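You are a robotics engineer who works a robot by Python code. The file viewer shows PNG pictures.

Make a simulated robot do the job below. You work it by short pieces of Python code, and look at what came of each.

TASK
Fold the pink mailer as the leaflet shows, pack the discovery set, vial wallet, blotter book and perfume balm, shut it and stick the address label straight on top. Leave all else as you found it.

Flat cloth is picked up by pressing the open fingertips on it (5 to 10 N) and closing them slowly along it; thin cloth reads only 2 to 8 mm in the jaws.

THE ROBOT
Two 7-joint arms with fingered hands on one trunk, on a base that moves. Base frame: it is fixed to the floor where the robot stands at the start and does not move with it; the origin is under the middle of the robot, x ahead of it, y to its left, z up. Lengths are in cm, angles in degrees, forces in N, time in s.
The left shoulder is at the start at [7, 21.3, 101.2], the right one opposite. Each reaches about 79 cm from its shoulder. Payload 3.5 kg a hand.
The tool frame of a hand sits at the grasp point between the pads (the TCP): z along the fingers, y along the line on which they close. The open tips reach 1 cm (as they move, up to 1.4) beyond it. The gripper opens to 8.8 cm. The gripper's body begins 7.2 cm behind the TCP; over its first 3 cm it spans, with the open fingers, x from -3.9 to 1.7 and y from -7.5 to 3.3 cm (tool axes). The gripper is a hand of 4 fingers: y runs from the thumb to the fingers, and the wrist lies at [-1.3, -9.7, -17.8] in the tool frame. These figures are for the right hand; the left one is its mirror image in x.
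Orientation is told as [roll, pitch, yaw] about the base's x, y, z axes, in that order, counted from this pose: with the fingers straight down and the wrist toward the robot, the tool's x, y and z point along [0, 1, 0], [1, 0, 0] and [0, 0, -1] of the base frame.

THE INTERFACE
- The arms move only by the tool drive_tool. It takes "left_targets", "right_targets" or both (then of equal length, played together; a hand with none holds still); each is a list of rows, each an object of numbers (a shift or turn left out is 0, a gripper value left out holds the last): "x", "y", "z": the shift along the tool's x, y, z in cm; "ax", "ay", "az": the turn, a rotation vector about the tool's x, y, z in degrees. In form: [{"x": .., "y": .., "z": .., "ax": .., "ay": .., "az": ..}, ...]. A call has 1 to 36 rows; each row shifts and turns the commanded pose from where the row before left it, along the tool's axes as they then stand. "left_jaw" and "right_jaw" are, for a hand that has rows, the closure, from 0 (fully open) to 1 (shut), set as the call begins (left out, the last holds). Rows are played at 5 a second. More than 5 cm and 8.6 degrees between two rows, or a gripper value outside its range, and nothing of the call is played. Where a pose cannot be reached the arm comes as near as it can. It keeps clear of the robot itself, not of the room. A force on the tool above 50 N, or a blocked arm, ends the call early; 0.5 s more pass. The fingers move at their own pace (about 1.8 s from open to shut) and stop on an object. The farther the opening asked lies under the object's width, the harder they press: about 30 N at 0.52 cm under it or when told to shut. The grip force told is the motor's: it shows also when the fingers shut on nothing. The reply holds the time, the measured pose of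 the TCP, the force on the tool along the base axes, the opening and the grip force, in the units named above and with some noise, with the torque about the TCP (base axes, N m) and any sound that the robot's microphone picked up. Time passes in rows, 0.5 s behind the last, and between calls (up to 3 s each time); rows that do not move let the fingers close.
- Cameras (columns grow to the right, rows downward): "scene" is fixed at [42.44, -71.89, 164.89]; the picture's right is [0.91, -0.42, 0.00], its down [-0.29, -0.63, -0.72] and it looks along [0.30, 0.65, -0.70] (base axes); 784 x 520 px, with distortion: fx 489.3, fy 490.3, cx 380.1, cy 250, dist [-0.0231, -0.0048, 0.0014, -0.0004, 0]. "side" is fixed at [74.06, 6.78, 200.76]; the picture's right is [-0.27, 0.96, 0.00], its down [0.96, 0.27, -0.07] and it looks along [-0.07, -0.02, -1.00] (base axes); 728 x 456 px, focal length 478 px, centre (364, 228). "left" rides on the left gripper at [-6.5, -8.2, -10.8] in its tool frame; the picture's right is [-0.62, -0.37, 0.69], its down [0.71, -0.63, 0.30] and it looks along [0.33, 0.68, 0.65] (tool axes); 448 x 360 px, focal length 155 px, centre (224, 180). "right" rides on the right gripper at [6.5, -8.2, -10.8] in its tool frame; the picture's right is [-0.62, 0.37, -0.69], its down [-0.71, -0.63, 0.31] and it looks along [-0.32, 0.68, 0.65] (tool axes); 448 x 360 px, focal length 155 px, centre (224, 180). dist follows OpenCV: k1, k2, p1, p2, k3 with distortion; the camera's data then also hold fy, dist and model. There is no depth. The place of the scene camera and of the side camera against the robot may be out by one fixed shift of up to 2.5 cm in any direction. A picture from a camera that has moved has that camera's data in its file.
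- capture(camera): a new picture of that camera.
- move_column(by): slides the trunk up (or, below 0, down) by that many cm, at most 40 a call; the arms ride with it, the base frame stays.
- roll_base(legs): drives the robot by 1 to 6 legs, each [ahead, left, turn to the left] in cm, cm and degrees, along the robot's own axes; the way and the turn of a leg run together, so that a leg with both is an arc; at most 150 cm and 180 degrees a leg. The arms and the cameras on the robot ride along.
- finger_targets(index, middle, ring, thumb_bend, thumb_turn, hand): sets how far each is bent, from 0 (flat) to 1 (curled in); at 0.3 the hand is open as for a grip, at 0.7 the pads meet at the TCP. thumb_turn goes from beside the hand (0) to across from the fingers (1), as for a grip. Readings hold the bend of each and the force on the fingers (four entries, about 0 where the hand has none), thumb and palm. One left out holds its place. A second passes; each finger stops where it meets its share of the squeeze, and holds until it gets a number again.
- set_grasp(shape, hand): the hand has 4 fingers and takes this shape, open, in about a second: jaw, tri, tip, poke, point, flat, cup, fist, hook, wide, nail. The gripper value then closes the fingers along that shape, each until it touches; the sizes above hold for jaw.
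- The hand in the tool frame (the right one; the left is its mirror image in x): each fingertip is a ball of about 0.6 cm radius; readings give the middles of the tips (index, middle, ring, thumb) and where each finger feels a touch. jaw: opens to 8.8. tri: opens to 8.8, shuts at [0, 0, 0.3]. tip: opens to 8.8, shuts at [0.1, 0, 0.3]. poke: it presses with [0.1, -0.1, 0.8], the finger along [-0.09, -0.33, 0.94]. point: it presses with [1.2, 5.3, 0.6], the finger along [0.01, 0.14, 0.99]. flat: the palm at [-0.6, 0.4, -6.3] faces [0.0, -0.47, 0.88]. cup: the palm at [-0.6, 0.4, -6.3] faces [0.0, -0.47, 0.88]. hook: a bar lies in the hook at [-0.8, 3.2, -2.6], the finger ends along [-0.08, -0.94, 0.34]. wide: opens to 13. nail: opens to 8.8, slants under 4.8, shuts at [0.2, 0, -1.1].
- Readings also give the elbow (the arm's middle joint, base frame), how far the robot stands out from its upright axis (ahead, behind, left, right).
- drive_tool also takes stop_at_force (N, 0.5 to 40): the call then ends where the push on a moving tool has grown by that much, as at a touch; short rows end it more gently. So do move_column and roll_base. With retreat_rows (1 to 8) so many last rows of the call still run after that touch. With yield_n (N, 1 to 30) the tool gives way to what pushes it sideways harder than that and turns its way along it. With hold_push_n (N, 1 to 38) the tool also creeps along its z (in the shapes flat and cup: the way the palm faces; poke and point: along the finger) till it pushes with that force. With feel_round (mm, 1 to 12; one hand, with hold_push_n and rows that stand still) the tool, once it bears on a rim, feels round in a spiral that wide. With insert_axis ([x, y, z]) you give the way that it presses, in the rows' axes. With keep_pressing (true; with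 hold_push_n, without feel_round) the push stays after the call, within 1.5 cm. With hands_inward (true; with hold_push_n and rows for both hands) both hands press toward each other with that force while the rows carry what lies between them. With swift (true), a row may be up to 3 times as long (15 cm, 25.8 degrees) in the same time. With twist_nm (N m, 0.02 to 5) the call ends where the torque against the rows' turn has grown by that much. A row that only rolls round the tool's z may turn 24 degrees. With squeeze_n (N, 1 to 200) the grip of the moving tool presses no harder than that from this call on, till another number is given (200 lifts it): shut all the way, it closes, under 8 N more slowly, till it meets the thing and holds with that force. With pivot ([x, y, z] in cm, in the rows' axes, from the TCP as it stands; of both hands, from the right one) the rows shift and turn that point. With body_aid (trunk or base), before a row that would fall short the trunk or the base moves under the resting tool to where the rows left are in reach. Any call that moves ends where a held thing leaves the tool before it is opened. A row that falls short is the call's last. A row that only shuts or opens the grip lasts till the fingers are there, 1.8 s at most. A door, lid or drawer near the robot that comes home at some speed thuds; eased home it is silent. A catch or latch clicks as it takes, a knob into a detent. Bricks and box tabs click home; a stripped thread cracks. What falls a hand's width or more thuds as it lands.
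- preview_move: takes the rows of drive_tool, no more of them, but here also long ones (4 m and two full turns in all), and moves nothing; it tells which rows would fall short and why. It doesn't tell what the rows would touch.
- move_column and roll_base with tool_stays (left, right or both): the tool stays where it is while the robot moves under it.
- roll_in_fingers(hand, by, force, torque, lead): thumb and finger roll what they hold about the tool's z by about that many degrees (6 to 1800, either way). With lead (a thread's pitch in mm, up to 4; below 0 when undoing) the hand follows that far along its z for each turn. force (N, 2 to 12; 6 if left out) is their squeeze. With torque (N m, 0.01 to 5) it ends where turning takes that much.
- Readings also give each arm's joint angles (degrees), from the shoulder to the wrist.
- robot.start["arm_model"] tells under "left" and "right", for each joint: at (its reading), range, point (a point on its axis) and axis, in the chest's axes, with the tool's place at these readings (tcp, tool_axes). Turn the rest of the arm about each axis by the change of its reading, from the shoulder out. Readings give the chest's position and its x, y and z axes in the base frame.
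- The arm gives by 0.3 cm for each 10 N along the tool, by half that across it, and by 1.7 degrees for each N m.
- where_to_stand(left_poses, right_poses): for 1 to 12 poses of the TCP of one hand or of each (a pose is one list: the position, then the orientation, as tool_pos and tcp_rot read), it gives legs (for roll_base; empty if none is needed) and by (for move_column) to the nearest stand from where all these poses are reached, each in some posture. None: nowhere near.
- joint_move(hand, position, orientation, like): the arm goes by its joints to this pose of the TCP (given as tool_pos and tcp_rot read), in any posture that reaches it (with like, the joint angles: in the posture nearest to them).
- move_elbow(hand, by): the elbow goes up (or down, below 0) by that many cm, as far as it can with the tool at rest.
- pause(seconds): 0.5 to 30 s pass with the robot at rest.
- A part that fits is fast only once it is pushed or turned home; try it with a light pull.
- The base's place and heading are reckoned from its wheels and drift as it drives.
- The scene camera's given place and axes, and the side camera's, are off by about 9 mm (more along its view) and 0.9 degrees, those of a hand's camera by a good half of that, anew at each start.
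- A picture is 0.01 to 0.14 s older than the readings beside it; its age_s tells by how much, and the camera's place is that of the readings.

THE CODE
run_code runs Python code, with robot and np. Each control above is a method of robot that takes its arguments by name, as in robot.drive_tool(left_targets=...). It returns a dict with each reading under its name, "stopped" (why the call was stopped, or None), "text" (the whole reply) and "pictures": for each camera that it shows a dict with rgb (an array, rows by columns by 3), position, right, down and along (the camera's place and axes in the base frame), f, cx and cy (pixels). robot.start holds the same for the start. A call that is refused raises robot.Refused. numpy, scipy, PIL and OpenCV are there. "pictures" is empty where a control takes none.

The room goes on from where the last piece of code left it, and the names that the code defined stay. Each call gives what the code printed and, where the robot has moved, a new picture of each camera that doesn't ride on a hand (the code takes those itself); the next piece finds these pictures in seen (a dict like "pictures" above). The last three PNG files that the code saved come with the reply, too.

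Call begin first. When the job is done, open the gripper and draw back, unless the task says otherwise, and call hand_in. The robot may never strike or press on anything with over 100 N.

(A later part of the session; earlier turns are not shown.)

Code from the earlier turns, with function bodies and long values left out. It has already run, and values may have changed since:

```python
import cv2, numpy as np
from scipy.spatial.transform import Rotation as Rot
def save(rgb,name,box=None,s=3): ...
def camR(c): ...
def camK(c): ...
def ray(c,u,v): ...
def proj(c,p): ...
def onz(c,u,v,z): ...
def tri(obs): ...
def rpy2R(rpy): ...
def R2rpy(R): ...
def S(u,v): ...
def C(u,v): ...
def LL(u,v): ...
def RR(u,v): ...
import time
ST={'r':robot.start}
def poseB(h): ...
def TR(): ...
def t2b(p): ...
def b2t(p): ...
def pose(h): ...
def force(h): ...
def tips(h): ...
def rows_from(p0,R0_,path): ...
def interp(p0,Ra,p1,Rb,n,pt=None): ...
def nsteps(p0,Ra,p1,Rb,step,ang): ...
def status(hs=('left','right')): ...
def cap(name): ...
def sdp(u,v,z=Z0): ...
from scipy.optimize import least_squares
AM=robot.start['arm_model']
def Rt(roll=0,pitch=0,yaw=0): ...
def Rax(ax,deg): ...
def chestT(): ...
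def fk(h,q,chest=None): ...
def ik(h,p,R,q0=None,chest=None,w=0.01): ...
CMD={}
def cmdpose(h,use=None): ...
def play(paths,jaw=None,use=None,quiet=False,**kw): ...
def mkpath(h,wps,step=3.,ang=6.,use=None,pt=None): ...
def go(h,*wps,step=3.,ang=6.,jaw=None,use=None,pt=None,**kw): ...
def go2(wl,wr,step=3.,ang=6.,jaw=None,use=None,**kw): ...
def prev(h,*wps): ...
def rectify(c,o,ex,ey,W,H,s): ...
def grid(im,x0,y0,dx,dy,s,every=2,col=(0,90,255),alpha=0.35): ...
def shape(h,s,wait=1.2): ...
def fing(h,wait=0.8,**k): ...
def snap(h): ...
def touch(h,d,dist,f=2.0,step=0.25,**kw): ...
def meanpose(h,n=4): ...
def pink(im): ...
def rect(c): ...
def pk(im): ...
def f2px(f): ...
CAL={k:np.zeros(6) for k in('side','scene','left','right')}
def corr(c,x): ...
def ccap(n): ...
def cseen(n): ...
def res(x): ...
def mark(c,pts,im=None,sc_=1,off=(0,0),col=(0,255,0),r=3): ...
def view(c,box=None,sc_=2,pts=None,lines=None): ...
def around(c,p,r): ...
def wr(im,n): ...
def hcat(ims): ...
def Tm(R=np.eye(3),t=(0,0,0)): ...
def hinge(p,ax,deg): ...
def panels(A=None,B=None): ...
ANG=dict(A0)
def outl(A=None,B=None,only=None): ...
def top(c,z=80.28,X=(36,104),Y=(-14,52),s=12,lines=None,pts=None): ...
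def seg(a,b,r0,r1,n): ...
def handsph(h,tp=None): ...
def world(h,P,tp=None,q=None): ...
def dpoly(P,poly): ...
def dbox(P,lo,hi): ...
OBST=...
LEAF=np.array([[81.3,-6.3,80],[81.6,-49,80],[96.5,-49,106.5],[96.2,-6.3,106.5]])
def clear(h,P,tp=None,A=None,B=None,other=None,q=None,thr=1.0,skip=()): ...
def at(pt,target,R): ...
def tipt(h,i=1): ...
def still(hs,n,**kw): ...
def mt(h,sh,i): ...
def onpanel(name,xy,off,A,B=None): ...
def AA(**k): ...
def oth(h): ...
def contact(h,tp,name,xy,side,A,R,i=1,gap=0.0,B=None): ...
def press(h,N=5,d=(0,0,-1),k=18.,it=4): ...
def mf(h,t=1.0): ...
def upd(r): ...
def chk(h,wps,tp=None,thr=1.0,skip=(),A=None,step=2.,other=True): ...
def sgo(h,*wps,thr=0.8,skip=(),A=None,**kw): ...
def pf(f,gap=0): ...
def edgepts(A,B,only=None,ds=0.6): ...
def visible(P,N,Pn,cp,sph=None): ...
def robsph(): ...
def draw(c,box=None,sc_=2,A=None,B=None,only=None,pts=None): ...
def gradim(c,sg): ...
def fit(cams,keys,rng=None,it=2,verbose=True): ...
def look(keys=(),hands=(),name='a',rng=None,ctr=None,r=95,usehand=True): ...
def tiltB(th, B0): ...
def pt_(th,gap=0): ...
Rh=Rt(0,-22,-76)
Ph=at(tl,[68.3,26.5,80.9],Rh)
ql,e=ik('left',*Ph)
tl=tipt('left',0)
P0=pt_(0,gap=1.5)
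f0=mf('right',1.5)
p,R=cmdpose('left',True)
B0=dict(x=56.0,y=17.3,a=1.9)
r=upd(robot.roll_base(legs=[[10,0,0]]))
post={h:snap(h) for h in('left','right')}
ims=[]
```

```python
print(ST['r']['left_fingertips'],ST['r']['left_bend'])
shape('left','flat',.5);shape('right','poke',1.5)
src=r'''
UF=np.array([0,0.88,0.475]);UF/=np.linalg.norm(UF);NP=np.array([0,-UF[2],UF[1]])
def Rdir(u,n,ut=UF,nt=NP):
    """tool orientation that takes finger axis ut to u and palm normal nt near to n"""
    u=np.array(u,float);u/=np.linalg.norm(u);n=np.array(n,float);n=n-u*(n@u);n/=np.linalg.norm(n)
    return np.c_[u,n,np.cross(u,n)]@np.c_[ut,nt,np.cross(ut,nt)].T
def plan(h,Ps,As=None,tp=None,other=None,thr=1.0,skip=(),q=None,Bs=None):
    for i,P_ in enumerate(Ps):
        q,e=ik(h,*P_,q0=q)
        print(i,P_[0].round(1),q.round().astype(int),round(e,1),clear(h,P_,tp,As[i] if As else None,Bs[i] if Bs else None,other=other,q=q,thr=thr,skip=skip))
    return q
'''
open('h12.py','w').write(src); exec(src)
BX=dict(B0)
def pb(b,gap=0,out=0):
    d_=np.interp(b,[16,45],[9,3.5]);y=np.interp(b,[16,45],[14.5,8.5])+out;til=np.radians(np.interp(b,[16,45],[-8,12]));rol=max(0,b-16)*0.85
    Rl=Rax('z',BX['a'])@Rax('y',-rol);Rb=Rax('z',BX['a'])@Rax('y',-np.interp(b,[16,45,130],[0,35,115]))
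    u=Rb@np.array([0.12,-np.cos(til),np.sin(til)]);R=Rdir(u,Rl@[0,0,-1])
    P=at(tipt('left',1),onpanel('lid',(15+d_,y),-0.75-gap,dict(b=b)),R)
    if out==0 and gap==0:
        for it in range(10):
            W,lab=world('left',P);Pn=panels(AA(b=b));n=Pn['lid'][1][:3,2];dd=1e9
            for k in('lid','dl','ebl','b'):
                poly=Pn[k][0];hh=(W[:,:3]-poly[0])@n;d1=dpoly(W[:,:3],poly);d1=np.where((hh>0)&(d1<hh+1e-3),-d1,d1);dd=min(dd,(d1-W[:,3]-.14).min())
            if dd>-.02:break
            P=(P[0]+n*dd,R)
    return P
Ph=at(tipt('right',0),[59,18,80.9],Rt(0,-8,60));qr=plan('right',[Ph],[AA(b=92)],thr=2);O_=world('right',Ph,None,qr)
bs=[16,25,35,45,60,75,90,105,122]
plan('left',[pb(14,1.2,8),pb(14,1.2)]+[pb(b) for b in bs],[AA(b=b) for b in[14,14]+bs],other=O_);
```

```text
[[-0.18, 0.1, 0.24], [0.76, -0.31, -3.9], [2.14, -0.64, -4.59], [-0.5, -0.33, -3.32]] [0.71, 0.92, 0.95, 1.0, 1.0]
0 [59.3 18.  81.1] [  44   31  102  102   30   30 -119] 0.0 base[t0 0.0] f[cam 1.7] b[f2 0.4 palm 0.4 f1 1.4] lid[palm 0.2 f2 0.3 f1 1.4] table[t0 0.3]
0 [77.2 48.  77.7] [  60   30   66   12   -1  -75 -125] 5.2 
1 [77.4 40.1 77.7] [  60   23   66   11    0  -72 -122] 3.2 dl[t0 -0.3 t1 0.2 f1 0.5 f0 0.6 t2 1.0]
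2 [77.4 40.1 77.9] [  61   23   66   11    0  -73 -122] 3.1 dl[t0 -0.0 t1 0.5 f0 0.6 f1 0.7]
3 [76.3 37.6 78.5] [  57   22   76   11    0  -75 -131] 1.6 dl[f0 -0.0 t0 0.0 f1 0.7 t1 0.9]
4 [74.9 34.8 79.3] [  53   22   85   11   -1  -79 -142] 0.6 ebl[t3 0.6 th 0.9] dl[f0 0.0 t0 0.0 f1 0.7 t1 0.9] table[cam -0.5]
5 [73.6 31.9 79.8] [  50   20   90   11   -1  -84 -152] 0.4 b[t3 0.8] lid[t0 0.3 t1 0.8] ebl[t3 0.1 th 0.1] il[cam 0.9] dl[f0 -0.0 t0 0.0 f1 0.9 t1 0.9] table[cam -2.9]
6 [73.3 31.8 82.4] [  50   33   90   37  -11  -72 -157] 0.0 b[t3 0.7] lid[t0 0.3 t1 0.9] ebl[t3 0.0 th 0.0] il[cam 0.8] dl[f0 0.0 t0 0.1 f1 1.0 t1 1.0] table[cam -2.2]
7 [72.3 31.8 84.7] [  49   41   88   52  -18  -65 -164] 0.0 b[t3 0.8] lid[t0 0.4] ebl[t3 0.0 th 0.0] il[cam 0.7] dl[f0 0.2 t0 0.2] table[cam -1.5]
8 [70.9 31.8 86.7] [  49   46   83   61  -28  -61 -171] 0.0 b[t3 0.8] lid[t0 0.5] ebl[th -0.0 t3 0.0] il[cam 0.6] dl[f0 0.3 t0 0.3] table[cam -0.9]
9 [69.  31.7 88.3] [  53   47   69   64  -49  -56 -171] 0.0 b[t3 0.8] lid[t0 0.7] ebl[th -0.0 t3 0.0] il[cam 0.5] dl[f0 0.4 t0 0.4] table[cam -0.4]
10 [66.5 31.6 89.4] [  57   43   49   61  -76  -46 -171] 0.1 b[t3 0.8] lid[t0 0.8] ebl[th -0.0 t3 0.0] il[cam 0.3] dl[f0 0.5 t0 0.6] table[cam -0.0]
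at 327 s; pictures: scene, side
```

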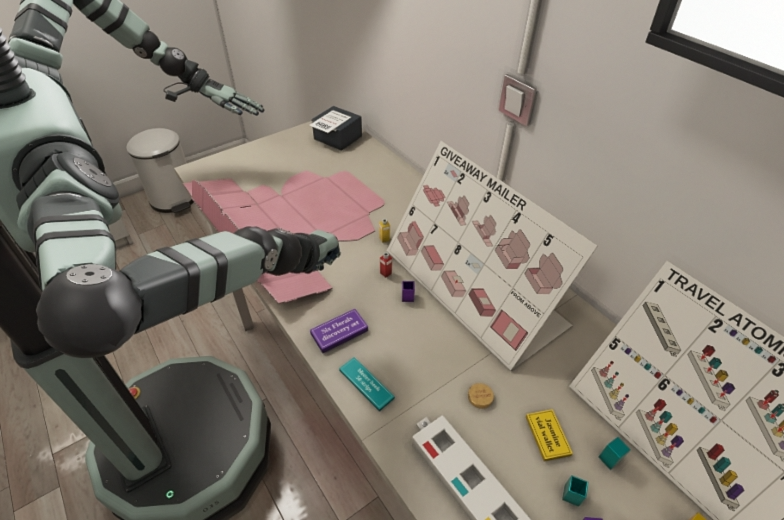

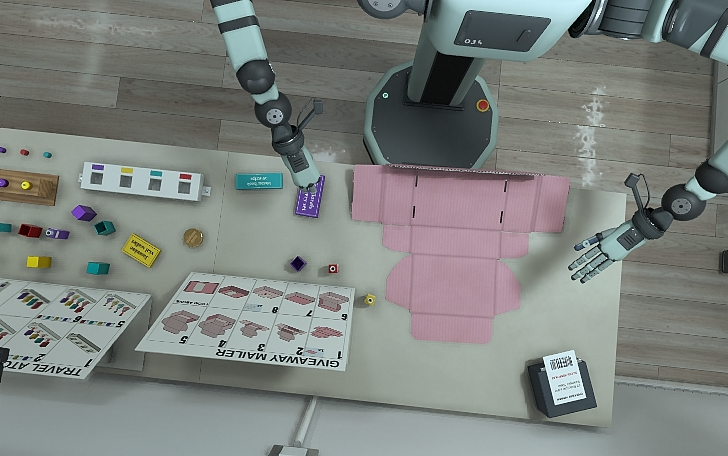

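```python
src=r'''
def fkfast(h):
    m=AM[h];ax=np.array(m['axis']);ax/=np.linalg.norm(ax,axis=1)[:,None];pt=np.array(m['point']);at_=np.array(m['at'])
    K=np.array([[[0,-a[2],a[1]],[a[2],0,-a[0]],[-a[1],a[0],0]] for a in ax]);K2=K@K;cp,cR=chestT();ta=np.array(m['tool_axes']).T;tc=np.array(m['tcp'])
    def f(q):
        th=np.radians(q-at_);R=cR;t=cp;pts=[]
        for i in range(7):
            pts.append(R@pt[i]+t);Ri=np.eye(3)+np.sin(th[i])*K[i]+(1-np.cos(th[i]))*K2[i];t=t+R@(pt[i]-Ri@pt[i]);R=R@Ri
        return R@tc+t,R@ta,np.array(pts)
    return f
def prep(Pn,skip=()):
    out=[]
    for k,(poly,T) in Pn.items():
        if k in skip: continue
        Ti=np.linalg.inv(T);q=(poly@Ti[:3,:3].T+Ti[:3,3])[:,:2];e=np.roll(q,-1,0)-q
        sg=np.sign(e[0,0]*e[1,1]-e[0,1]*e[1,0]);out.append((k,Ti,q,e,(e*e).sum(1),sg))
    return out
def dists(P,pp):
    o=[]
    for k,Ti,q,e,ee,sg in pp:
        L=P@Ti[:3,:3].T+Ti[:3,3];v=L[:,None,:2]-q[None];t=np.clip((v*e).sum(2)/ee,0,1);d2=((v-t[...,None]*e)**2).sum(2).min(1)
        ins=((e[:,0]*v[...,1]-e[:,1]*v[...,0])*sg>=0).all(1);o.append(np.sqrt(np.where(ins,0,d2)+L[:,2]**2))
    return np.array(o)
def solve(h,q0,pt,target,Rpref,A,B=None,other=None,tp=None,allow=('t0','t1','t2'),margin=0.9,wR=1.5,wq=0.01,skip=(),Rprev=None,wS=2.0):
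    F=fkfast(h);S,lab=handsph(h,tp);pp=prep(panels(A,B),skip);lo,hi=np.array(AM[h]['range']).T
    mg=np.r_[np.where(np.isin(lab,allow),0.0,np.where(np.isin(lab,('cam','wrist')),margin+0.5,np.where(np.isin(lab,('t0','t1','t2','f0','f1','f2')),margin*0.4,margin))),np.full(8,margin+1)]
    tt=np.linspace(0,1,3)[:,None];t2=np.linspace(0,1,5)[:,None];rad=np.r_[S[:,3],[3.7]*3,np.linspace(3.5,4.5,5)]
    lo2=lo+np.array([6,6,6,22,8,8,8]);hi2=hi-np.array([8,6,6,8,8,8,8])
    def f(q):
        p,R,pts=F(q);P=np.vstack([S[:,:3]@R.T+p,pts[5]*(1-tt)+pts[4]*tt,pts[4]*(1-t2)+pts[3]*t2])
        d=dists(P,pp).min(0)-rad-0.14-mg
        d2=np.min([dbox(P,*b) for b in OBST.values()]+[dpoly(P,LEAF)],0)-rad-np.maximum(mg,0.15)
        r=[(p+R@pt-target)*6,np.minimum(d,0)*3,np.minimum(d2,0)*3,Rot.from_matrix(Rpref.T@R).as_rotvec()*wR,(q-q0)*wq,np.minimum(q-lo2,0)*.2,np.minimum(hi2-q,0)*.2]
        if Rprev is not None: r.append(Rot.from_matrix(Rprev.T@R).as_rotvec()*wS)
        if other is not None:
            V=other[0];r.append(np.minimum((np.linalg.norm(P[:,None]-V[None,::2,:3],axis=2)-V[None,::2,3]).min(1)-rad-2.0,0)*2)
        return np.concatenate(r)
    s=least_squares(f,np.clip(q0,lo+1,hi-1),bounds=(lo,hi),max_nfev=40,x_scale=10,diff_step=None)
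    p,R,_=F(s.x);return s.x,(np.array(target)-R@pt,R),np.linalg.norm(p+R@pt-target)
def fold_plan(h,items,i=1,other=None,tp=None,q=None,show=True,**kw):
    """items: (target,Rpref,A)"""
    pt=np.array(ST['r'][h+'_fingertips'][i]) if tp is None else mt(h,tp,i);out=[];Rp=None
    for k,(tg,R,A) in enumerate(items):
        q,_=ik(h,*at(pt,tg,R if Rp is None else Rp),q0=q)
        q,P_,e=solve(h,q,pt,np.array(tg,float),R,A,other=other,tp=tp,Rprev=Rp,**kw);Rp=P_[1];out.append(P_)
        if show: print(k,np.round(tg,1),'rpy',R2rpy(P_[1]).round().astype(int),'q',q.round().astype(int),'e%.1f'%e,clear(h,P_,tp,A,other=other,q=q,thr=0.4))
    return out
'''
open('h13.py','w').write(src); exec(src)
upd(robot.move_column(by=-10,tool_stays='both'));CMD.clear();status()
fing('left',thumb_turn=0.3,thumb_bend=0.7);print(ST['r']['left_fingertips'])
Ph=at(tipt('right',0),[57.5,18,80.9],Rt(0,-8,60));qr=plan('right',[Ph],[AA(b=95)],thr=2);O_=world('right',Ph,None,qr)
def itb(b,gap=0,out=0):
    d_=np.interp(b,[16,45],[9,5]);y=np.interp(b,[16,50],[14.5,8.5])+out
    til=np.radians(np.interp(b,[16,45],[-8,15]));Rb=Rax('z',BX['a'])@Rax('y',-np.interp(b,[16,45,130],[0,35,115]))
    R=Rdir(Rb@np.array([np.interp(b,[16,60],[0.1,-0.1]),-np.cos(til),np.sin(til)]),Rax('y',-max(0,b-16)*0.75)@[0,0,-1])
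    return onpanel('lid',(15+d_,y),-0.75-gap,dict(b=b)),R,AA(b=b)
t0=time.time()
PB=fold_plan('left',[itb(14,1.0,7),itb(14,1.0)]+[itb(b) for b in bs],other=O_);print(time.time()-t0)
```

```text
left p [65.97 44.22 98.05] rpy [  0.1 -10.  -40.3] F [-0.7  0.8 -0.7] open 0.0 g 0.1 ff [0.1, 0.1, 0.0, 0.0, 0.0, 0.1] q [162  40 -15 116 -15 -17 -69]
right p [ 58.02 -17.95  98.44] rpy [ -0.1 -10.   30. ] F [ 0.3 -0.1 -0.8] open 0.01 g 0.1 ff [0.0, 0.0, 0.0, 0.0, 0.0, 0.0] q [ 39 110 144 131  35 -10 -80]
[[-0.89, 7.8, -1.6], [0.89, 8.79, -1.57], [2.68, 7.63, -1.42], [-6.5, -0.05, -2.4]]
0 [57.6 17.8 81.2] [ 53  32 111 118  52  35 -95] 0.0 base[t0 0.0] b[palm 1.7 f2 1.7] lid[palm 1.4 f2 1.6] table[t0 0.3]
0 [79.2 39.6 82.4] rpy [ -3 -13 -76] q [  77   35   54   24    2  -77 -113] e0.0 
1 [79.4 32.6 82.4] rpy [-15 -23 -69] q [  70   30   66   24    2  -78 -103] e0.1 dl[t0 -0.4 t1 0.2]
2 [79.1 32.6 83.9] rpy [-48 -23 -47] q [ 64  32  79  24   5 -86 -79] e0.1 dl[t1 -0.3 t0 -0.2 f1 0.3]
3 [77.2 30.9 85.9] rpy [-54 -27 -49] q [ 63  31  82  23   1 -93 -76] e0.1 dl[f1 -0.2 t1 -0.2 t0 0.0 f0 0.1]
4 [74.9 29.1 87.4] rpy [-51 -33 -51] q [ 62  40  84  45  -1 -82 -79] e0.1 lid[t1 0.1] dl[f1 -0.1 f0 -0.1 t1 -0.1 t0 -0.0]
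5 [72.6 27.2 88.4] rpy [-46 -38 -53] q [ 60  46  85  59  -4 -74 -84] e0.1 lid[t1 -0.0 t0 0.1] dl[f1 -0.1 f0 -0.1 t1 -0.1 t0 -0.0]
6 [70.2 26.3 90.5] rpy [-36 -47 -58] q [ 57  50  87  68 -11 -68 -91] e0.1 lid[t1 -0.0 t0 0.1] dl[f0 -0.2 f1 -0.2 t1 -0.1 t0 0.0]
7 [67.3 26.2 91.9] rpy [-20 -54 -71] q [  56   53   86   74  -16  -67 -100] e0.1 lid[t1 -0.0 t0 0.1] dl[f0 -0.2 f1 -0.2 t1 -0.1 t0 0.0]
8 [64.1 26.1 92.5] rpy [  1 -55 -90] q [  59   56   81   79  -18  -66 -112] e0.1 lid[t1 -0.0 t0 0.2] dl[f0 -0.2 f1 -0.2 t1 -0.1 t0 -0.0]
9 [60.9 26.  92.3] rpy [  20  -49 -105] q [  67   61   72   88  -15  -61 -128] e0.1 lid[t1 -0.0 t0 0.2] dl[f0 -0.2 f1 -0.1 t1 -0.0 t0 -0.0]
10 [57.5 25.9 91. ] rpy [  31  -40 -112] q [  75   66   64   97   -9  -54 -144] e0.2 lid[t1 0.0 t0 0.2] dl[f0 -0.4 t0 -0.1 f1 -0.1 t1 -0.0 palm 0.2]
9.079058408737183
at 331 s; pictures: scene, side
```

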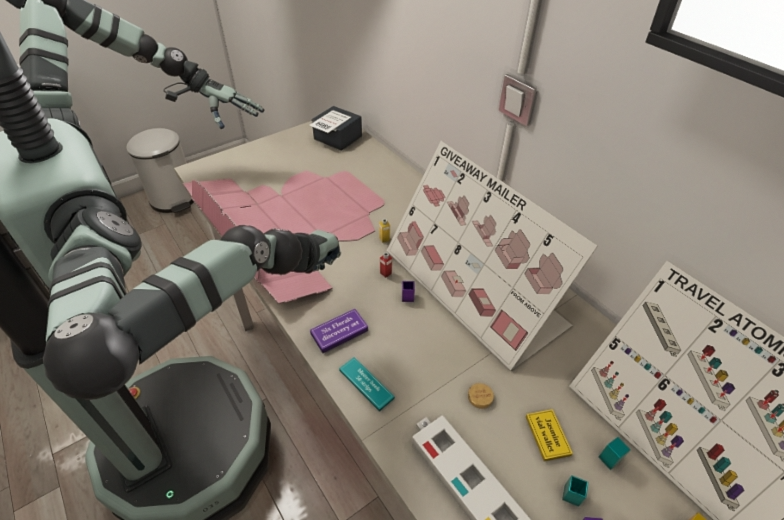

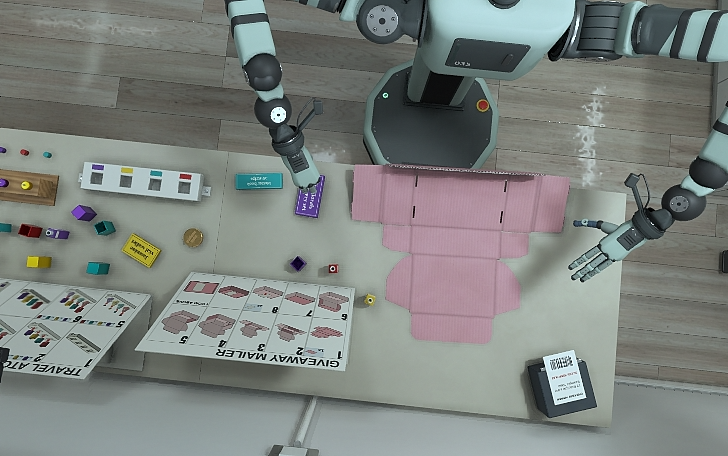

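```python
shape('left','flat',1.0)
tr=tipt('right',0);Rh=Rt(0,-8,60)
BX=tiltB(16,B0)
sgo('right',at(tr,[57.5,0,97],Rt(0,-8,50)),at(tr,[57.5,18,94],Rh),at(tr,[57.5,18,83.6],Rh),thr=0.3)
go('right',at(tr,[57.3,18,81.3],Rh),step=.3)
BX=dict(B0)
touch('right',[0,0,-1],1,f=2,step=.15);CMD['right']=pose('right');press('right',10)
ANG['b']=15
look(['x','y','a','b','lid','f'],hands=['left'],rng={'b':10,'lid':10,'f':8});
```

```text
right p [57.58 17.72 84.05] rpy [ 0.1 -8.  60. ] F [0.1 0.4 0.8] open 0.01 g 0.0 ff [0.0, 0.0, 0.0, 0.0, 0.0, 0.0] q [ 65  34 103 122  52  32 -84]
right p [57.4  17.83 81.69] rpy [ 0.1 -8.  60. ] F [-0.4 -0.   0.7] open 0.01 g 0.1 ff [0.1, 0.0, 0.0, 0.0, 0.0, 0.0] q [ 61  34 102 120  47  34 -90]
STOPPED: stopped in row 6 (right hand): the force on the tool changed by as much as was asked; the commanded pose now l
right press 10.1
BX {'x': 55.8, 'y': 16.9, 'a': 2.6} {'f': 85.1, 'b': 17.0}
at 344 s; pictures: scene, side, a.png, ah.png
```

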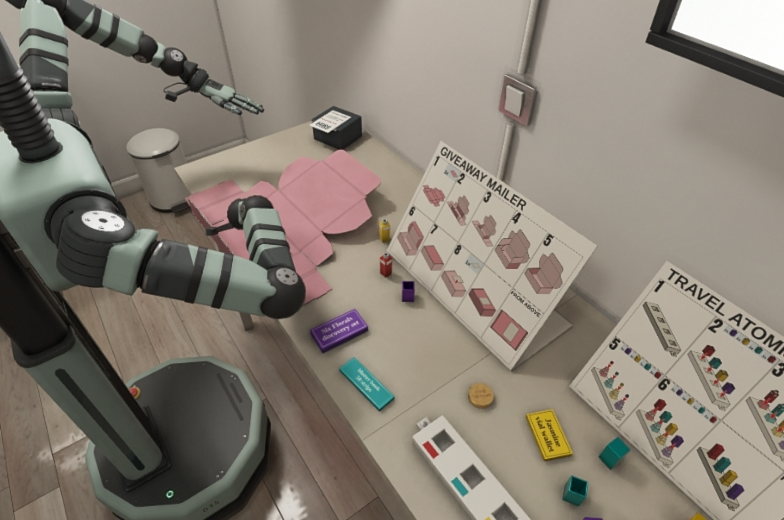

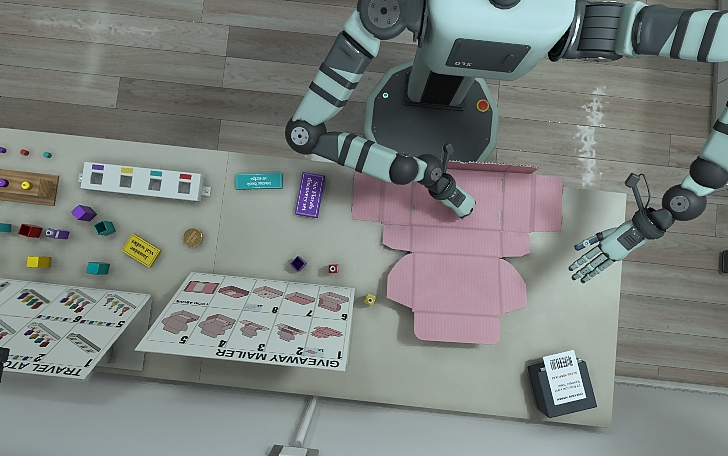

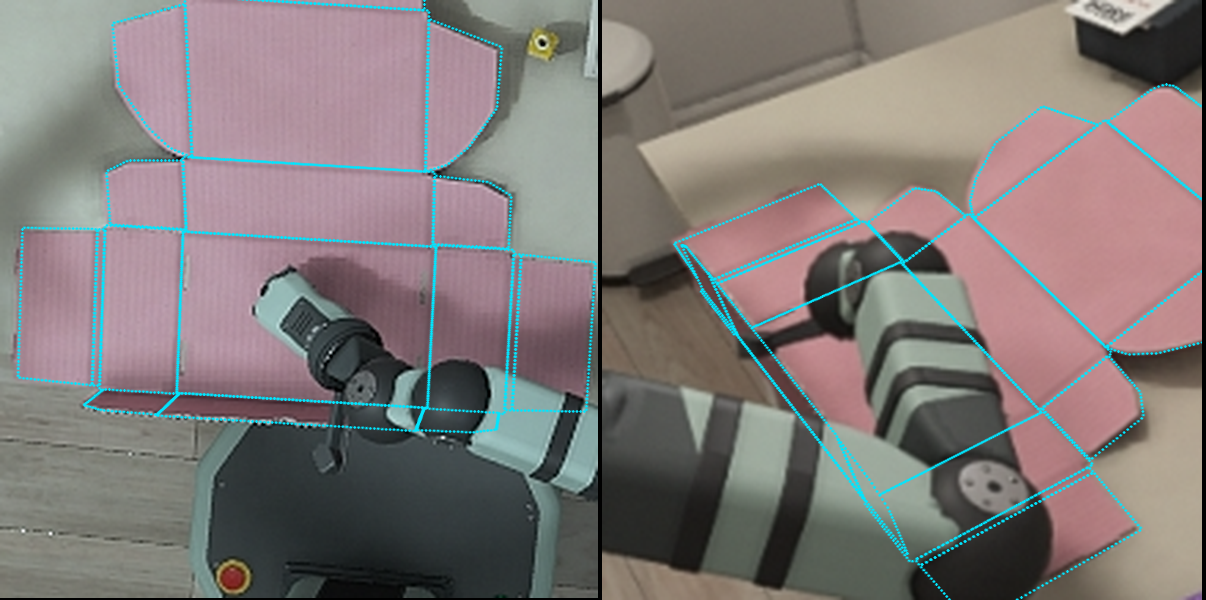

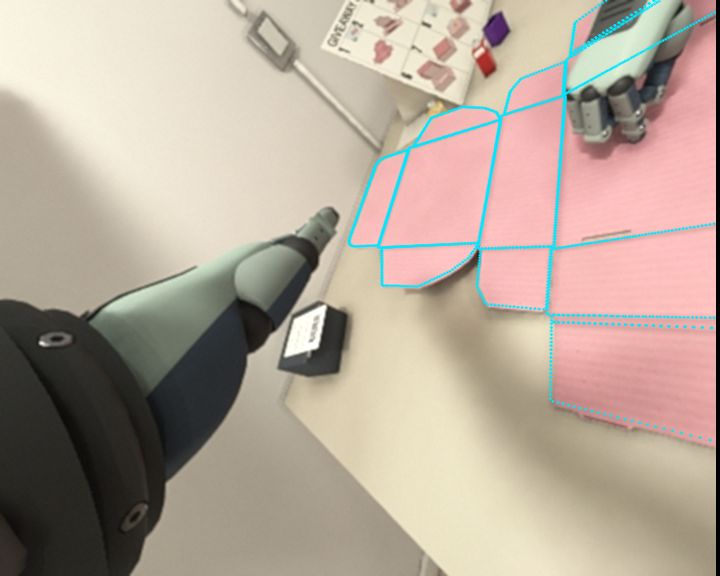

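```python
BX.update(y=17.05)
O_=oth('right')
def itb(b,gap=0,out=0):
    d_=np.interp(b,[17,45],[9,5.5]);y=np.interp(b,[17,50],[14.5,8.5])+out
    til=np.radians(np.interp(b,[17,45],[-8,15]));Rb=Rax('z',BX['a'])@Rax('y',-np.interp(b,[17,45,130],[5,40,125]))
    R=Rdir(Rb@np.array([np.interp(b,[17,60],[0.1,-0.12]),-np.cos(til),np.sin(til)]),Rax('y',-np.interp(b,[17,45,122],[8,35,100]))@[0,0,-1])
    return onpanel('lid',(15+d_,y),-0.8-gap,dict(b=b)),R,AA(b=b)
bs=[17,25,35,45,60,75,90,105,115,125]
PB=fold_plan('left',[itb(17,1.3,7),itb(17,1.3)]+[itb(b) for b in bs],other=O_,wR=4,wS=1)
```

```text
0 [78.7 39.6 82.9] rpy [  9 -20 -83] q [  73   37   62   24   -4  -76 -121] e0.0 
1 [79.  32.6 82.9] rpy [ 11 -23 -85] q [  75   38   63   40   -4  -64 -121] e0.0 dl[t0 -0.0]
2 [78.6 32.6 84.2] rpy [-19 -31 -66] q [  66   32   75   24   -1  -82 -101] e0.0 dl[t0 -0.3 t1 -0.3 f1 0.4]
3 [77.1 31.1 85.9] rpy [-21 -37 -69] q [  65   31   79   24    0  -87 -103] e0.1 dl[t0 -0.2 f1 -0.1 t1 -0.1 f0 -0.0]
4 [74.9 29.2 87.6] rpy [-17 -45 -66] q [  60   46   86   55   -6  -68 -104] e0.1 lid[t1 0.2] dl[f0 -0.2 t0 -0.2 f1 -0.0 t1 0.0]
5 [72.7 27.2 88.7] rpy [-12 -47 -71] q [  60   49   85   65   -8  -63 -108] e0.1 lid[t0 0.0 t1 0.0] dl[f0 -0.3 f1 -0.1 t0 -0.1 t1 -0.0]
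6 [70.2 26.2 90.9] rpy [  0 -50 -81] q [  60   53   85   73  -11  -60 -113] e0.2 lid[t1 0.0 t0 0.1] dl[f0 -0.3 f1 -0.1 t1 -0.0 t0 0.0]
7 [67.2 26.1 92.4] rpy [ 19 -49 -96] q [  62   57   82   80  -14  -57 -124] e0.2 lid[t1 0.0 t0 0.1] dl[f0 -0.4 f1 -0.1 t1 0.0 t0 0.0]
8 [63.9 25.9 93. ] rpy [  36  -43 -110] q [  66   62   77   88  -14  -54 -138] e0.3 lid[t1 0.0 t0 0.1] dl[f0 -0.4 f1 -0.0 t0 -0.0 t1 0.0 palm 0.3]
9 [60.5 25.8 92.8] rpy [  50  -34 -119] q [  71   67   72   96  -12  -50 -155] e0.3 lid[t1 0.1 t0 0.1] dl[f0 -0.6 t0 -0.1 f1 0.0 t1 0.1 palm 0.2]
10 [58.4 25.7 92.1] rpy [  58  -26 -123] q [  80   69   59  102  -17  -46 -164] e0.4 lid[t1 0.1 t0 0.1] dl[f0 -0.7 t0 -0.1 palm 0.0 f1 0.1 t1 0.1]
11 [56.3 25.6 91.1] rpy [  66  -17 -125] q [ 104   56   14  104  -50  -37 -165] e0.4 lid[t0 0.0 t1 0.1] dl[f0 -0.8 t0 -0.2 palm -0.1 t1 0.2 f1 0.2]
at 344 s; pictures: none, as the robot has not moved
```

```python
its=[itb(17,1.3,7),itb(17,1.3)]+[itb(b) for b in bs]
Ps=[at(tipt('left',1),t,R) for t,R,A in its]
print([R2rpy(R).round() for t,R,A in its])
plan('left',Ps,[i[2] for i in its],other=O_);print(ST['r']['left_fingertips'])
```

```text
[array([  8., -21., -85.]), array([  8., -21., -85.]), array([  8., -21., -85.]), array([ 18., -27., -92.]), array([  30.,  -31., -104.]), array([  43.,  -32., -118.]), array([  52.,  -21., -126.]), array([  62.,  -13., -129.]), array([  71.,   -4., -130.]), array([  80.,    5., -129.]), array([  86.,   11., -128.]), array([  91.,   16., -126.])]
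0 [77.4 47.2 78.2] [  71   35   63   19   -6  -80 -120] 0.7 other[arm 0.6]
1 [77.7 40.2 78.2] [  77   37   59   38   -4  -66 -118] 0.0 dl[t0 -0.2 t1 0.4 f1 0.6 f0 0.6 t2 1.0] other[arm 0.1]
2 [77.3 40.1 79.5] [  80   39   57   44   -4  -63 -118] 0.0 dl[t1 -0.7 t0 -0.6 t2 -0.2 f1 0.3 f2 0.9] other[arm 0.3]
3 [77.  38.1 80.4] [  77   42   63   49  -11  -62 -122] 0.0 dl[f1 -0.8 t1 -0.8 t0 -0.7 f2 -0.2 t2 -0.2 f0 -0.1]
4 [76.5 35.5 81.5] [  71   42   69   49  -18  -66 -128] 0.0 lid[t1 0.2 t0 0.7] dl[t0 -0.8 f0 -0.8 f1 -0.3 t1 -0.2 f2 0.1 t2 0.3 t3 0.6] table[cam 0.5]
5 [76.1 32.8 82.5] [  68   39   74   46  -23  -73 -134] 0.0 lid[t0 -0.3 t1 0.1 t2 0.8] dl[f0 -0.3 t0 -0.3 t1 0.2 f1 0.4 t3 0.6 palm 0.7 t2 0.9 f2 0.9] table[cam -0.8]
6 [75.1 32.  86.1] [  80   45   60   63  -25  -63 -145] 0.0 lid[t0 -0.4 t1 0.1 t2 0.9] dl[t0 -0.3 f0 -0.3 t3 0.3 t1 0.3 palm 0.3 f1 0.4 t2 1.0]
7 [73.  31.9 88.9] [  91   52   51   80  -25  -53 -159] 0.0 lid[t0 -0.4 t1 0.1 t2 1.0] dl[t0 -0.4 f0 -0.4 t3 0.1 palm 0.3 t1 0.3 f1 0.4] other[arm 0.5]
8 [70.3 31.8 91.1] [ 102   56   36   93  -31  -44 -171] 0.0 lid[t0 -0.5 t1 0.1] dl[t0 -0.5 f0 -0.4 t3 -0.1 palm 0.2 t1 0.3 f1 0.4] other[arm 0.1]
9 [67.2 31.7 92.4] [ 113   35   -7   98  -76  -24 -171] 0.1 lid[t0 -0.6 t1 0.1] dl[t0 -0.5 f0 -0.5 t3 -0.2 palm 0.2 t1 0.3 f1 0.4] other[arm -6.9]
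10 [65.  31.7 92.9] [ 113   33  -11   95  -83  -24 -171] 3.4 lid[t0 -0.6 t1 0.1] dl[t0 -0.6 f0 -0.5 t3 -0.3 palm 0.2 t1 0.3 f1 0.4] other[arm -6.1]
11 [62.8 31.7 92.7] [ 112   36   -9   93  -83  -29 -171] 6.7 lid[t0 -0.7 t1 0.1] dl[t0 -0.7 f0 -0.6 t3 -0.6 palm 0.1 t1 0.3 f1 0.4] other[arm -6.8]
[[-1.04, 8.19, -2.18], [0.89, 8.79, -1.57], [2.76, 8.03, -1.67], [-3.42, 4.67, -4.03]]
at 344 s; pictures: none, as the robot has not moved
```

```python
O_=oth('left')
def itb(b,gap=0,out=0):
    d_=np.interp(b,[17,45],[9,6]);y=np.interp(b,[17,35,55],[14.8,13,8.8])+out
    til=np.radians(np.interp(b,[17,45],[-8,15]));Rb=Rax('z',BX['a'])@Rax('y',-np.interp(b,[17,45,130],[8,42,125]))
    R=Rdir(Rb@np.array([np.interp(b,[17,60],[0.1,-0.12]),-np.cos(til),np.sin(til)]),Rax('y',-np.interp(b,[17,45,122],[8,30,95]))@[0,0,-1])
    return onpanel('lid',(15+d_,y),-1.25-gap,dict(b=b)),R,AA(b=b)
PB=fold_plan('left',[itb(17,1.0,7),itb(17,1.0)]+[itb(b) for b in bs],other=O_,wR=4,wS=1,margin=0.7)
```

```text
0 [78.7 39.9 82.8] rpy [  9 -20 -82] q [  72   37   63   24   -3  -76 -121] e0.0 
1 [79.  32.9 82.8] rpy [  9 -21 -84] q [  77   38   60   41   -1  -64 -121] e0.0 dl[t0 0.0]
2 [78.8 32.9 83.7] rpy [ 19 -23 -94] q [  71   33   66   27   -5  -74 -129] e0.1 dl[t0 -0.3 t1 -0.1 t2 0.2]
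3 [77.4 32.  85.6] rpy [  26  -25 -103] q [  71   31   70   24   -4  -80 -137] e0.1 dl[t0 -0.3 t1 0.0 f1 0.2 t2 0.3]
4 [75.4 31.  87.4] rpy [  32  -27 -113] q [  71   31   72   24   -3  -85 -143] e0.1 dl[t0 -0.1 f0 0.1 f1 0.4 t1 0.4]
5 [73.3 28.8 88.7] rpy [  37  -29 -122] q [  71   30   73   27   -3  -88 -147] e0.0 dl[t0 0.1 f0 0.2]
6 [70.8 26.5 91.1] rpy [  48  -24 -127] q [  78   42   70   56   -7  -71 -153] e0.0 lid[t0 0.0] dl[t0 0.1 f0 0.3]
7 [67.7 26.4 92.7] rpy [  59  -14 -132] q [  86   51   63   74  -10  -61 -164] e0.0 lid[t0 0.0] dl[t0 0.1 f0 0.3]
8 [64.3 26.2 93.5] rpy [  68   -6 -135] q [ 100   52   38   85  -33  -52 -164] e0.0 lid[t0 -0.0] dl[t0 0.1]
9 [60.8 26.1 93.4] rpy [  76    3 -137] q [ 112   40    4   91  -66  -37 -164] e0.0 lid[t0 -0.1] dl[t0 0.0]
10 [58.5 26.  92.8] rpy [  76    6 -141] q [ 113   33   -5   92  -76  -35 -165] e0.0 lid[t0 -0.2] dl[t0 0.0]
11 [56.4 25.9 91.8] rpy [  73    8 -147] q [ 114   29   -8   92  -77  -37 -166] e0.1 lid[t0 -0.3] dl[t0 -0.1]
at 344 s; pictures: none, as the robot has not moved
```

```python
P0=PB[0]
sgo('left',(P0[0]+[-3,1,10],P0[1]),P0,thr=1.0)
go('left',PB[1],step=1)
f0=mf('left',1.5);print(f0,ST['r']['left_finger forces'])
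for k in(2,3,4,5,6):
    go('left',PB[k],step=.6,ang=3,quiet=True,use=True)
    print(bs[k-2],mf('left',.6)-f0,ST['r']['left_finger forces'],ST['r']['right_finger forces'][0])
ANG['b']=58;look(['b','lid','dl']);
```

```text
left p [77.05 47.31 78.29] rpy [  9.5 -19.8 -82.6] F [-0.8  0.2  0.5] open 0.01 g 0.1 ff [0.0, 0.1, 0.0, 0.0, 0.1, 0.1] q [  69   36   60   19  -24  -78 -104]
left p [77.58 40.48 78.21] rpy [  8.8 -20.4 -84. ] F [-0.3  0.1 -0.7] open 0.01 g 0.0 ff [0.0, 0.0, 0.0, 0.0, 0.1, 0.0] q [ 75  35  48  33 -35 -64 -93]
[-0.27 -0.08  0.11] [0.0, 0.1, 0.0, 0.1, 0.1, 0.0]
17 [ 0.73  0.28 -0.45] [0.0, 0.0, 0.0, 0.1, 0.0, 0.0] 10.6
25 [ 0.7   0.52 -0.71] [0.0, 0.7, 0.1, 0.1, 0.0, 0.0] 10.3
35 [ 0.75 -0.01 -1.09] [0.1, 0.8, 0.1, 0.0, 0.0, 0.0] 10.4
45 [ 1.97  0.72 -0.68] [0.1, 1.5, 0.0, 0.1, 0.1, 0.0] 10.3
60 [ 1.87  0.2  -1.24] [0.1, 1.5, 0.0, 0.0, 0.0, 0.0] 10.3
BX {'x': 55.8, 'y': 17.05, 'a': 2.6} {'f': 85.1, 'b': 60.0, 'lid': 2.0, 'dl': -1.3}
at 363 s; pictures: scene, side, a.png
```

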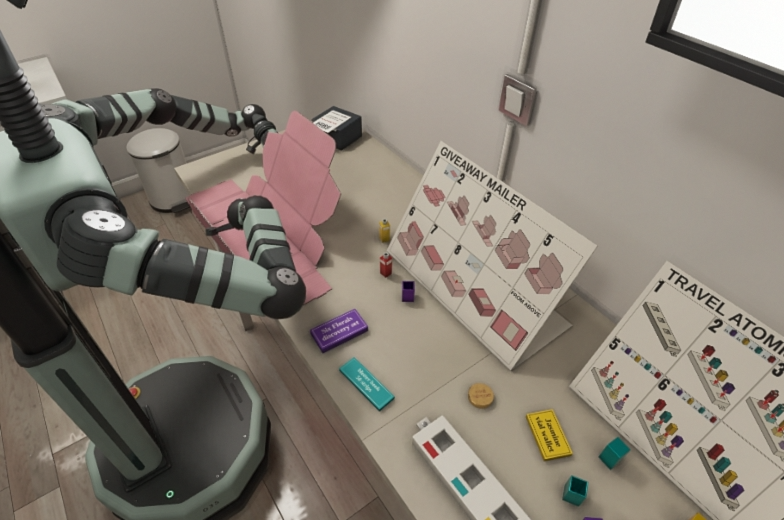

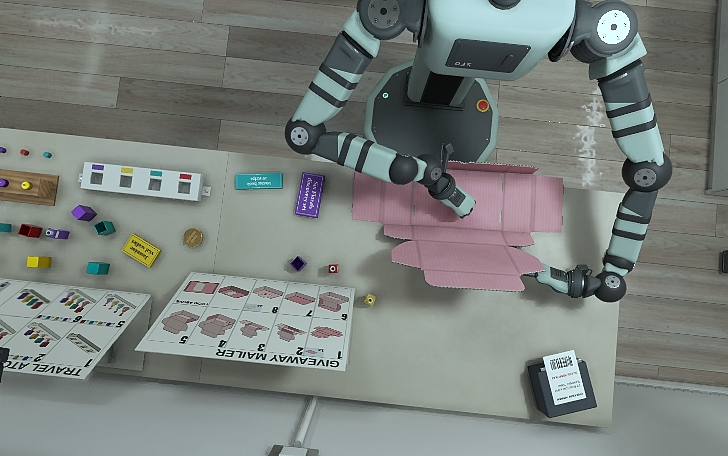

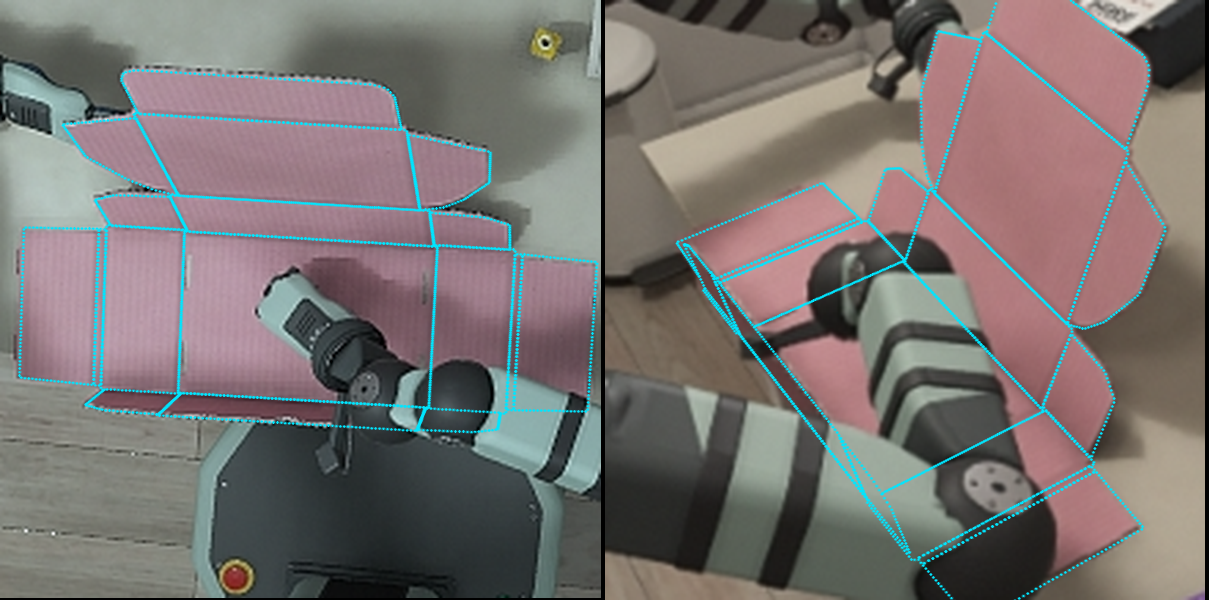

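```python
ANG.update(lid=0,dl=0)
for k in(7,8):
    go('left',PB[k],step=.6,ang=3,quiet=True,use=True)
    print(bs[k-2],mf('left',.6)-f0,ST['r']['left_finger forces'],ST['r']['right_finger forces'][0])
go('left',PB[7],PB[6],PB[5],step=.8,ang=3,quiet=True,use=True)
ANG['b']=58;look(['b','lid','x','y','a'],rng={'b':10,'lid':6});
for y,R in[(10,Rt(0,-25,75)),(16,Rt(0,-15,55)),(10,Rt(-20,-15,70))]:
    H=fold_plan('right',[([53.5,y,80.9],R,AA(b=128,lid=4))],i=0,allow=('t0',),wR=2,q=ST['r']['right_joint angles'],margin=0.8)
```

```text
75 [ 2.06 -0.04 -0.96] [0.0, 1.8, 0.0, 0.0, 0.1, 0.0] 10.2
90 [ 2.18 -0.14 -0.9 ] [0.8, 0.9, 0.1, 0.0, 0.1, 0.0] 10.3
BX {'x': 55.8, 'y': 17.05, 'a': 2.4} {'f': 85.1, 'b': 49.3, 'lid': 1.6}
0 [53.5 10.  80.9] rpy [ -8 -33  87] q [  43   62  100  119   14  -13 -140] e0.1 base[t0 0.0] table[t0 0.3]
0 [53.5 16.  80.9] rpy [-11 -17  61] q [  44   45   97  133   13   49 -127] e0.1 base[t0 0.0] f[palm 0.4] table[t0 0.3]
0 [53.5 10.  80.9] rpy [ -9 -19  65] q [  43   60  100  135   14   30 -129] e0.1 base[t0 0.0] table[t0 0.3]
at 371 s; pictures: scene, side, a.png
```

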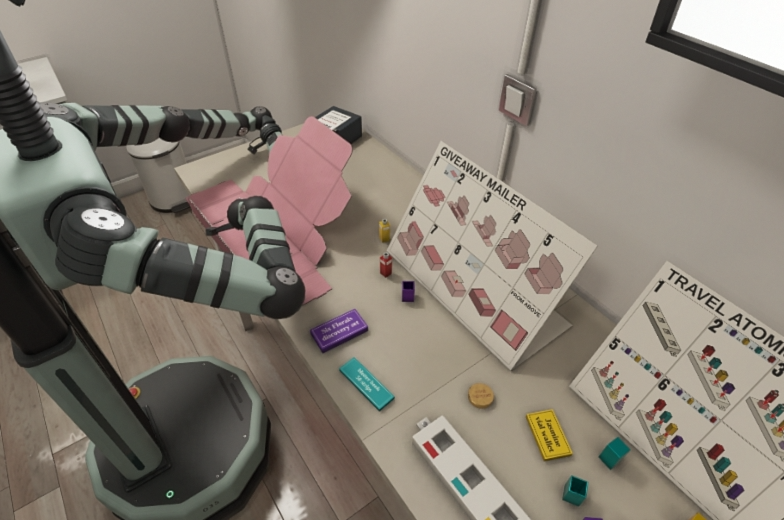

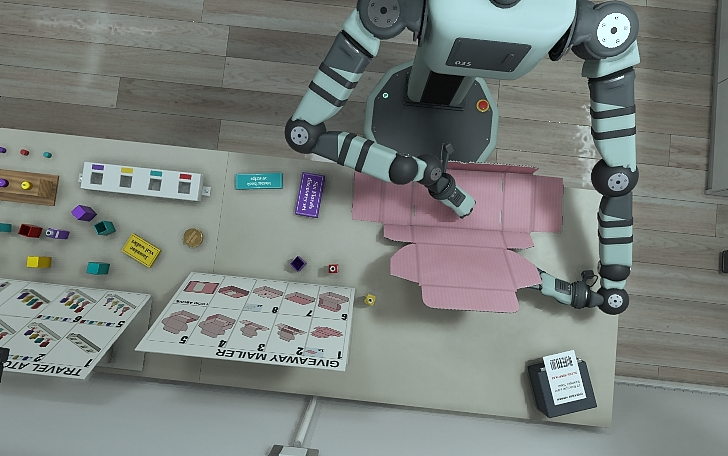

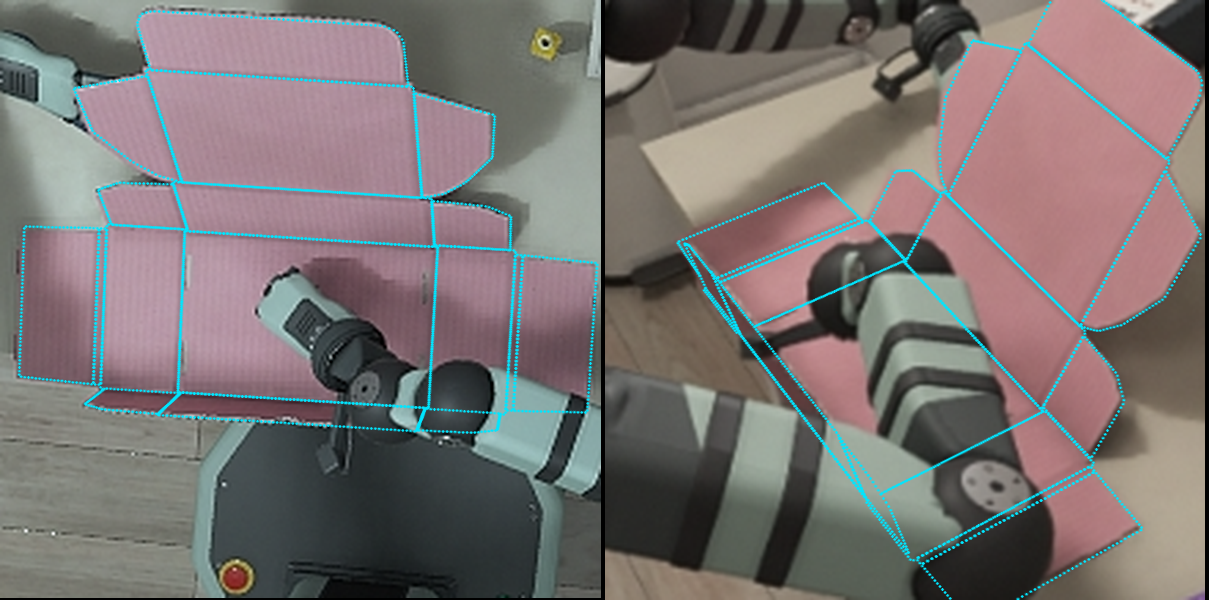

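```python
ANG.update(b=50,lid=0)
H=fold_plan('right',[([53.8,13,80.9],Rt(-9,-24,74),AA(b=130,lid=4))],i=0,allow=('t0',),wR=2,q=ST['r']['right_joint angles'],margin=0.8)[0]
p,R=cmdpose('right',True);go('right',p+[0,0,2.5],use=True,quiet=True,step=.6)
sgo('right',(H[0]+[0,0,2.5],H[1]),(H[0]+[0,0,.6],H[1]),thr=0.2)
touch('right',[0,0,-1],1.2,f=2,step=.15);CMD['right']=pose('right');press('right',12)
O_=oth('left');print(clear('right',pose('right'),None,AA(b=128,lid=3),q=ST['r']['right_joint angles'],thr=1.5))
def itb(b,gap=0,out=0):
    til=np.radians(15);Rb=Rax('z',BX['a'])@Rax('y',-(b-8))
    R=Rdir(Rb@np.array([-0.12,-np.cos(til),np.sin(til)]),Rax('y',-np.interp(b,[45,122],[30,80]))@[0,0,-1])
    return onpanel('lid',(15+5.5,8.8),-1.25-gap,dict(b=b)),R,AA(b=b)
bs=[50,60,75,90,105,115,123,128]
PB2=fold_plan('left',[itb(b) for b in bs],other=O_,wR=4,wS=1,margin=0.7,q=ST['r']['left_joint angles'])
```

```text
0 [53.8 13.  80.9] rpy [-15 -15  62] q [  42   49   98  136   10   49 -134] e0.1 base[t0 0.0] f[palm 0.3] lid[palm 0.2] table[t0 0.3]
right p [53.6  12.6  81.75] rpy [-15.7 -15.3  62.1] F [0.3 0.5 0.4] open 0.01 g 0.0 ff [0.0, 0.0, 0.0, 0.0, 0.0, 0.0] q [  42   50  100  138   14   51 -131]
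STOPPED: stopped in row 6 (right hand): the force on the tool changed by as much as was asked; the commanded pose now l
right press 11.0
base[t0 -0.2] f[palm 0.2 th 0.4 t3 0.7 wrist 0.8] lid[palm 0.8 f2 1.2] efr[wrist 1.1] table[t0 0.1]
0 [72.3 26.5 89.2] rpy [  41  -28 -123] q [  69   32   69   34  -36  -81 -122] e0.0 lid[t0 0.3] dl[f0 0.3 t0 0.3]
1 [70.6 26.5 90.7] rpy [  48  -25 -128] q [  74   37   62   45  -43  -74 -124] e0.0 lid[t0 0.3] dl[t0 0.3]
2 [67.6 26.4 92.2] rpy [  56  -17 -133] q [  86   42   46   61  -48  -64 -133] e0.0 lid[t0 0.2] dl[t0 0.3]
3 [64.3 26.2 93. ] rpy [  62   -8 -137] q [ 100   44   29   77  -49  -54 -148] e0.0 lid[t0 0.2] dl[t0 0.3]
4 [61.  26.1 92.9] rpy [  68    2 -139] q [ 114   44   13   91  -49  -45 -164] e0.0 lid[t0 0.1] dl[t0 0.2]
5 [58.8 26.  92.3] rpy [  69    8 -141] q [ 118   30   -8   95  -70  -34 -164] e0.0 lid[t0 0.0] dl[t0 0.1]
6 [57.1 25.9 91.6] rpy [  66   10 -143] q [ 119   22  -17   98  -76  -30 -165] e0.0 lid[t0 -0.1] dl[t0 0.0]
7 [56.2 25.9 91. ] rpy [  62   12 -144] q [ 121   17  -21  101  -76  -27 -165] e0.0 lid[t0 -0.1] dl[t0 -0.1]
at 378 s; pictures: scene, side
```

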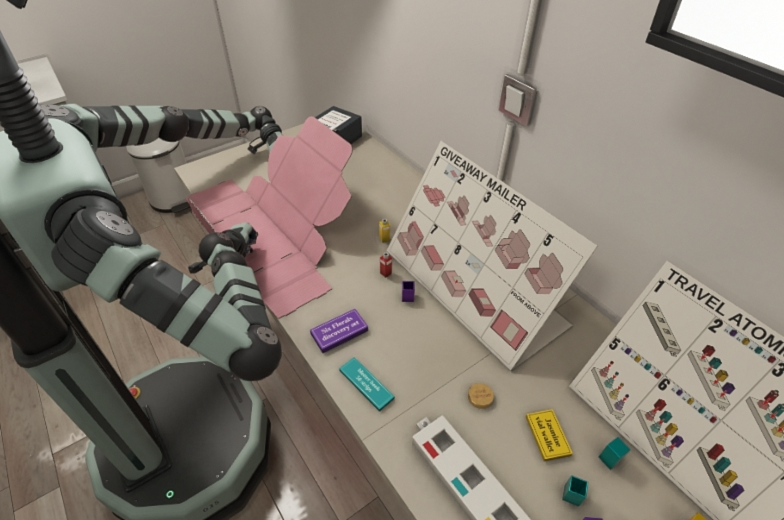

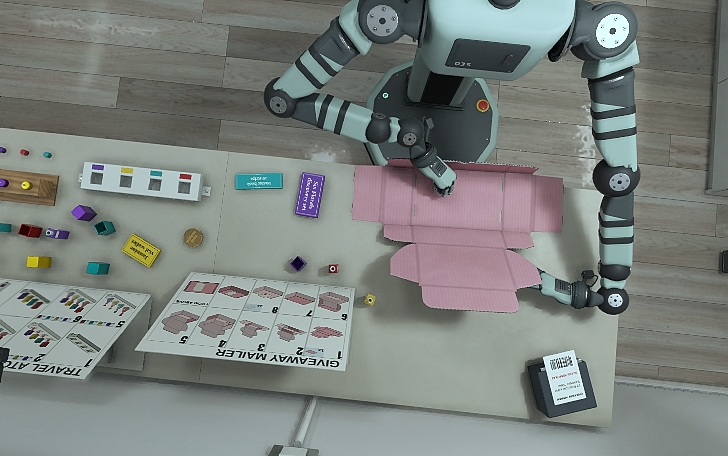

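```python
for k in range(7):
    go('left',PB2[k],step=.7,ang=3,quiet=True,use=True)
    if k>2: print(bs[k],mf('left',.6)-f0,ST['r']['left_finger forces'][:3],ST['r']['right_finger forces'][0],force('right'))
ANG.update(b=120,lid=3);look(['b','lid'],rng={'b':8,'lid':6},name='a')
go('left',PB2[5],PB2[4],PB2[3],PB2[2],PB2[1],step=.8,ang=3,quiet=True,use=True);upd(robot.pause(seconds=2))
ANG.update(b=83,lid=0);look(['b','lid','x','y','a'],rng={'b':10,'lid':6},name='b');
```

```text
90 [1.26 0.3  0.03] [1.3, 0.0, 0.0] 10.0 [-2.43 -1.71 10.  ]
105 [ 2.41 -0.04  0.18] [1.6, 0.1, 0.1] 10.0 [-2.28 -1.43  9.8 ]
115 [1.08 0.28 0.56] [1.2, 0.1, 0.0] 9.9 [-0.66 -0.9   9.2 ]
123 [ 1.57 -0.09  0.32] [1.6, 0.0, 0.0] 10.1 [-1.1  -0.52 10.1 ]
BX {'x': 55.8, 'y': 17.05, 'a': 2.4} {'f': 85.1, 'b': 121.9, 'lid': 2.4}
BX {'x': 55.6, 'y': 17.21, 'a': 3.2} {'f': 85.1, 'b': 86.3, 'lid': -0.4}
at 397 s; pictures: scene, side, a.png, b.png
```

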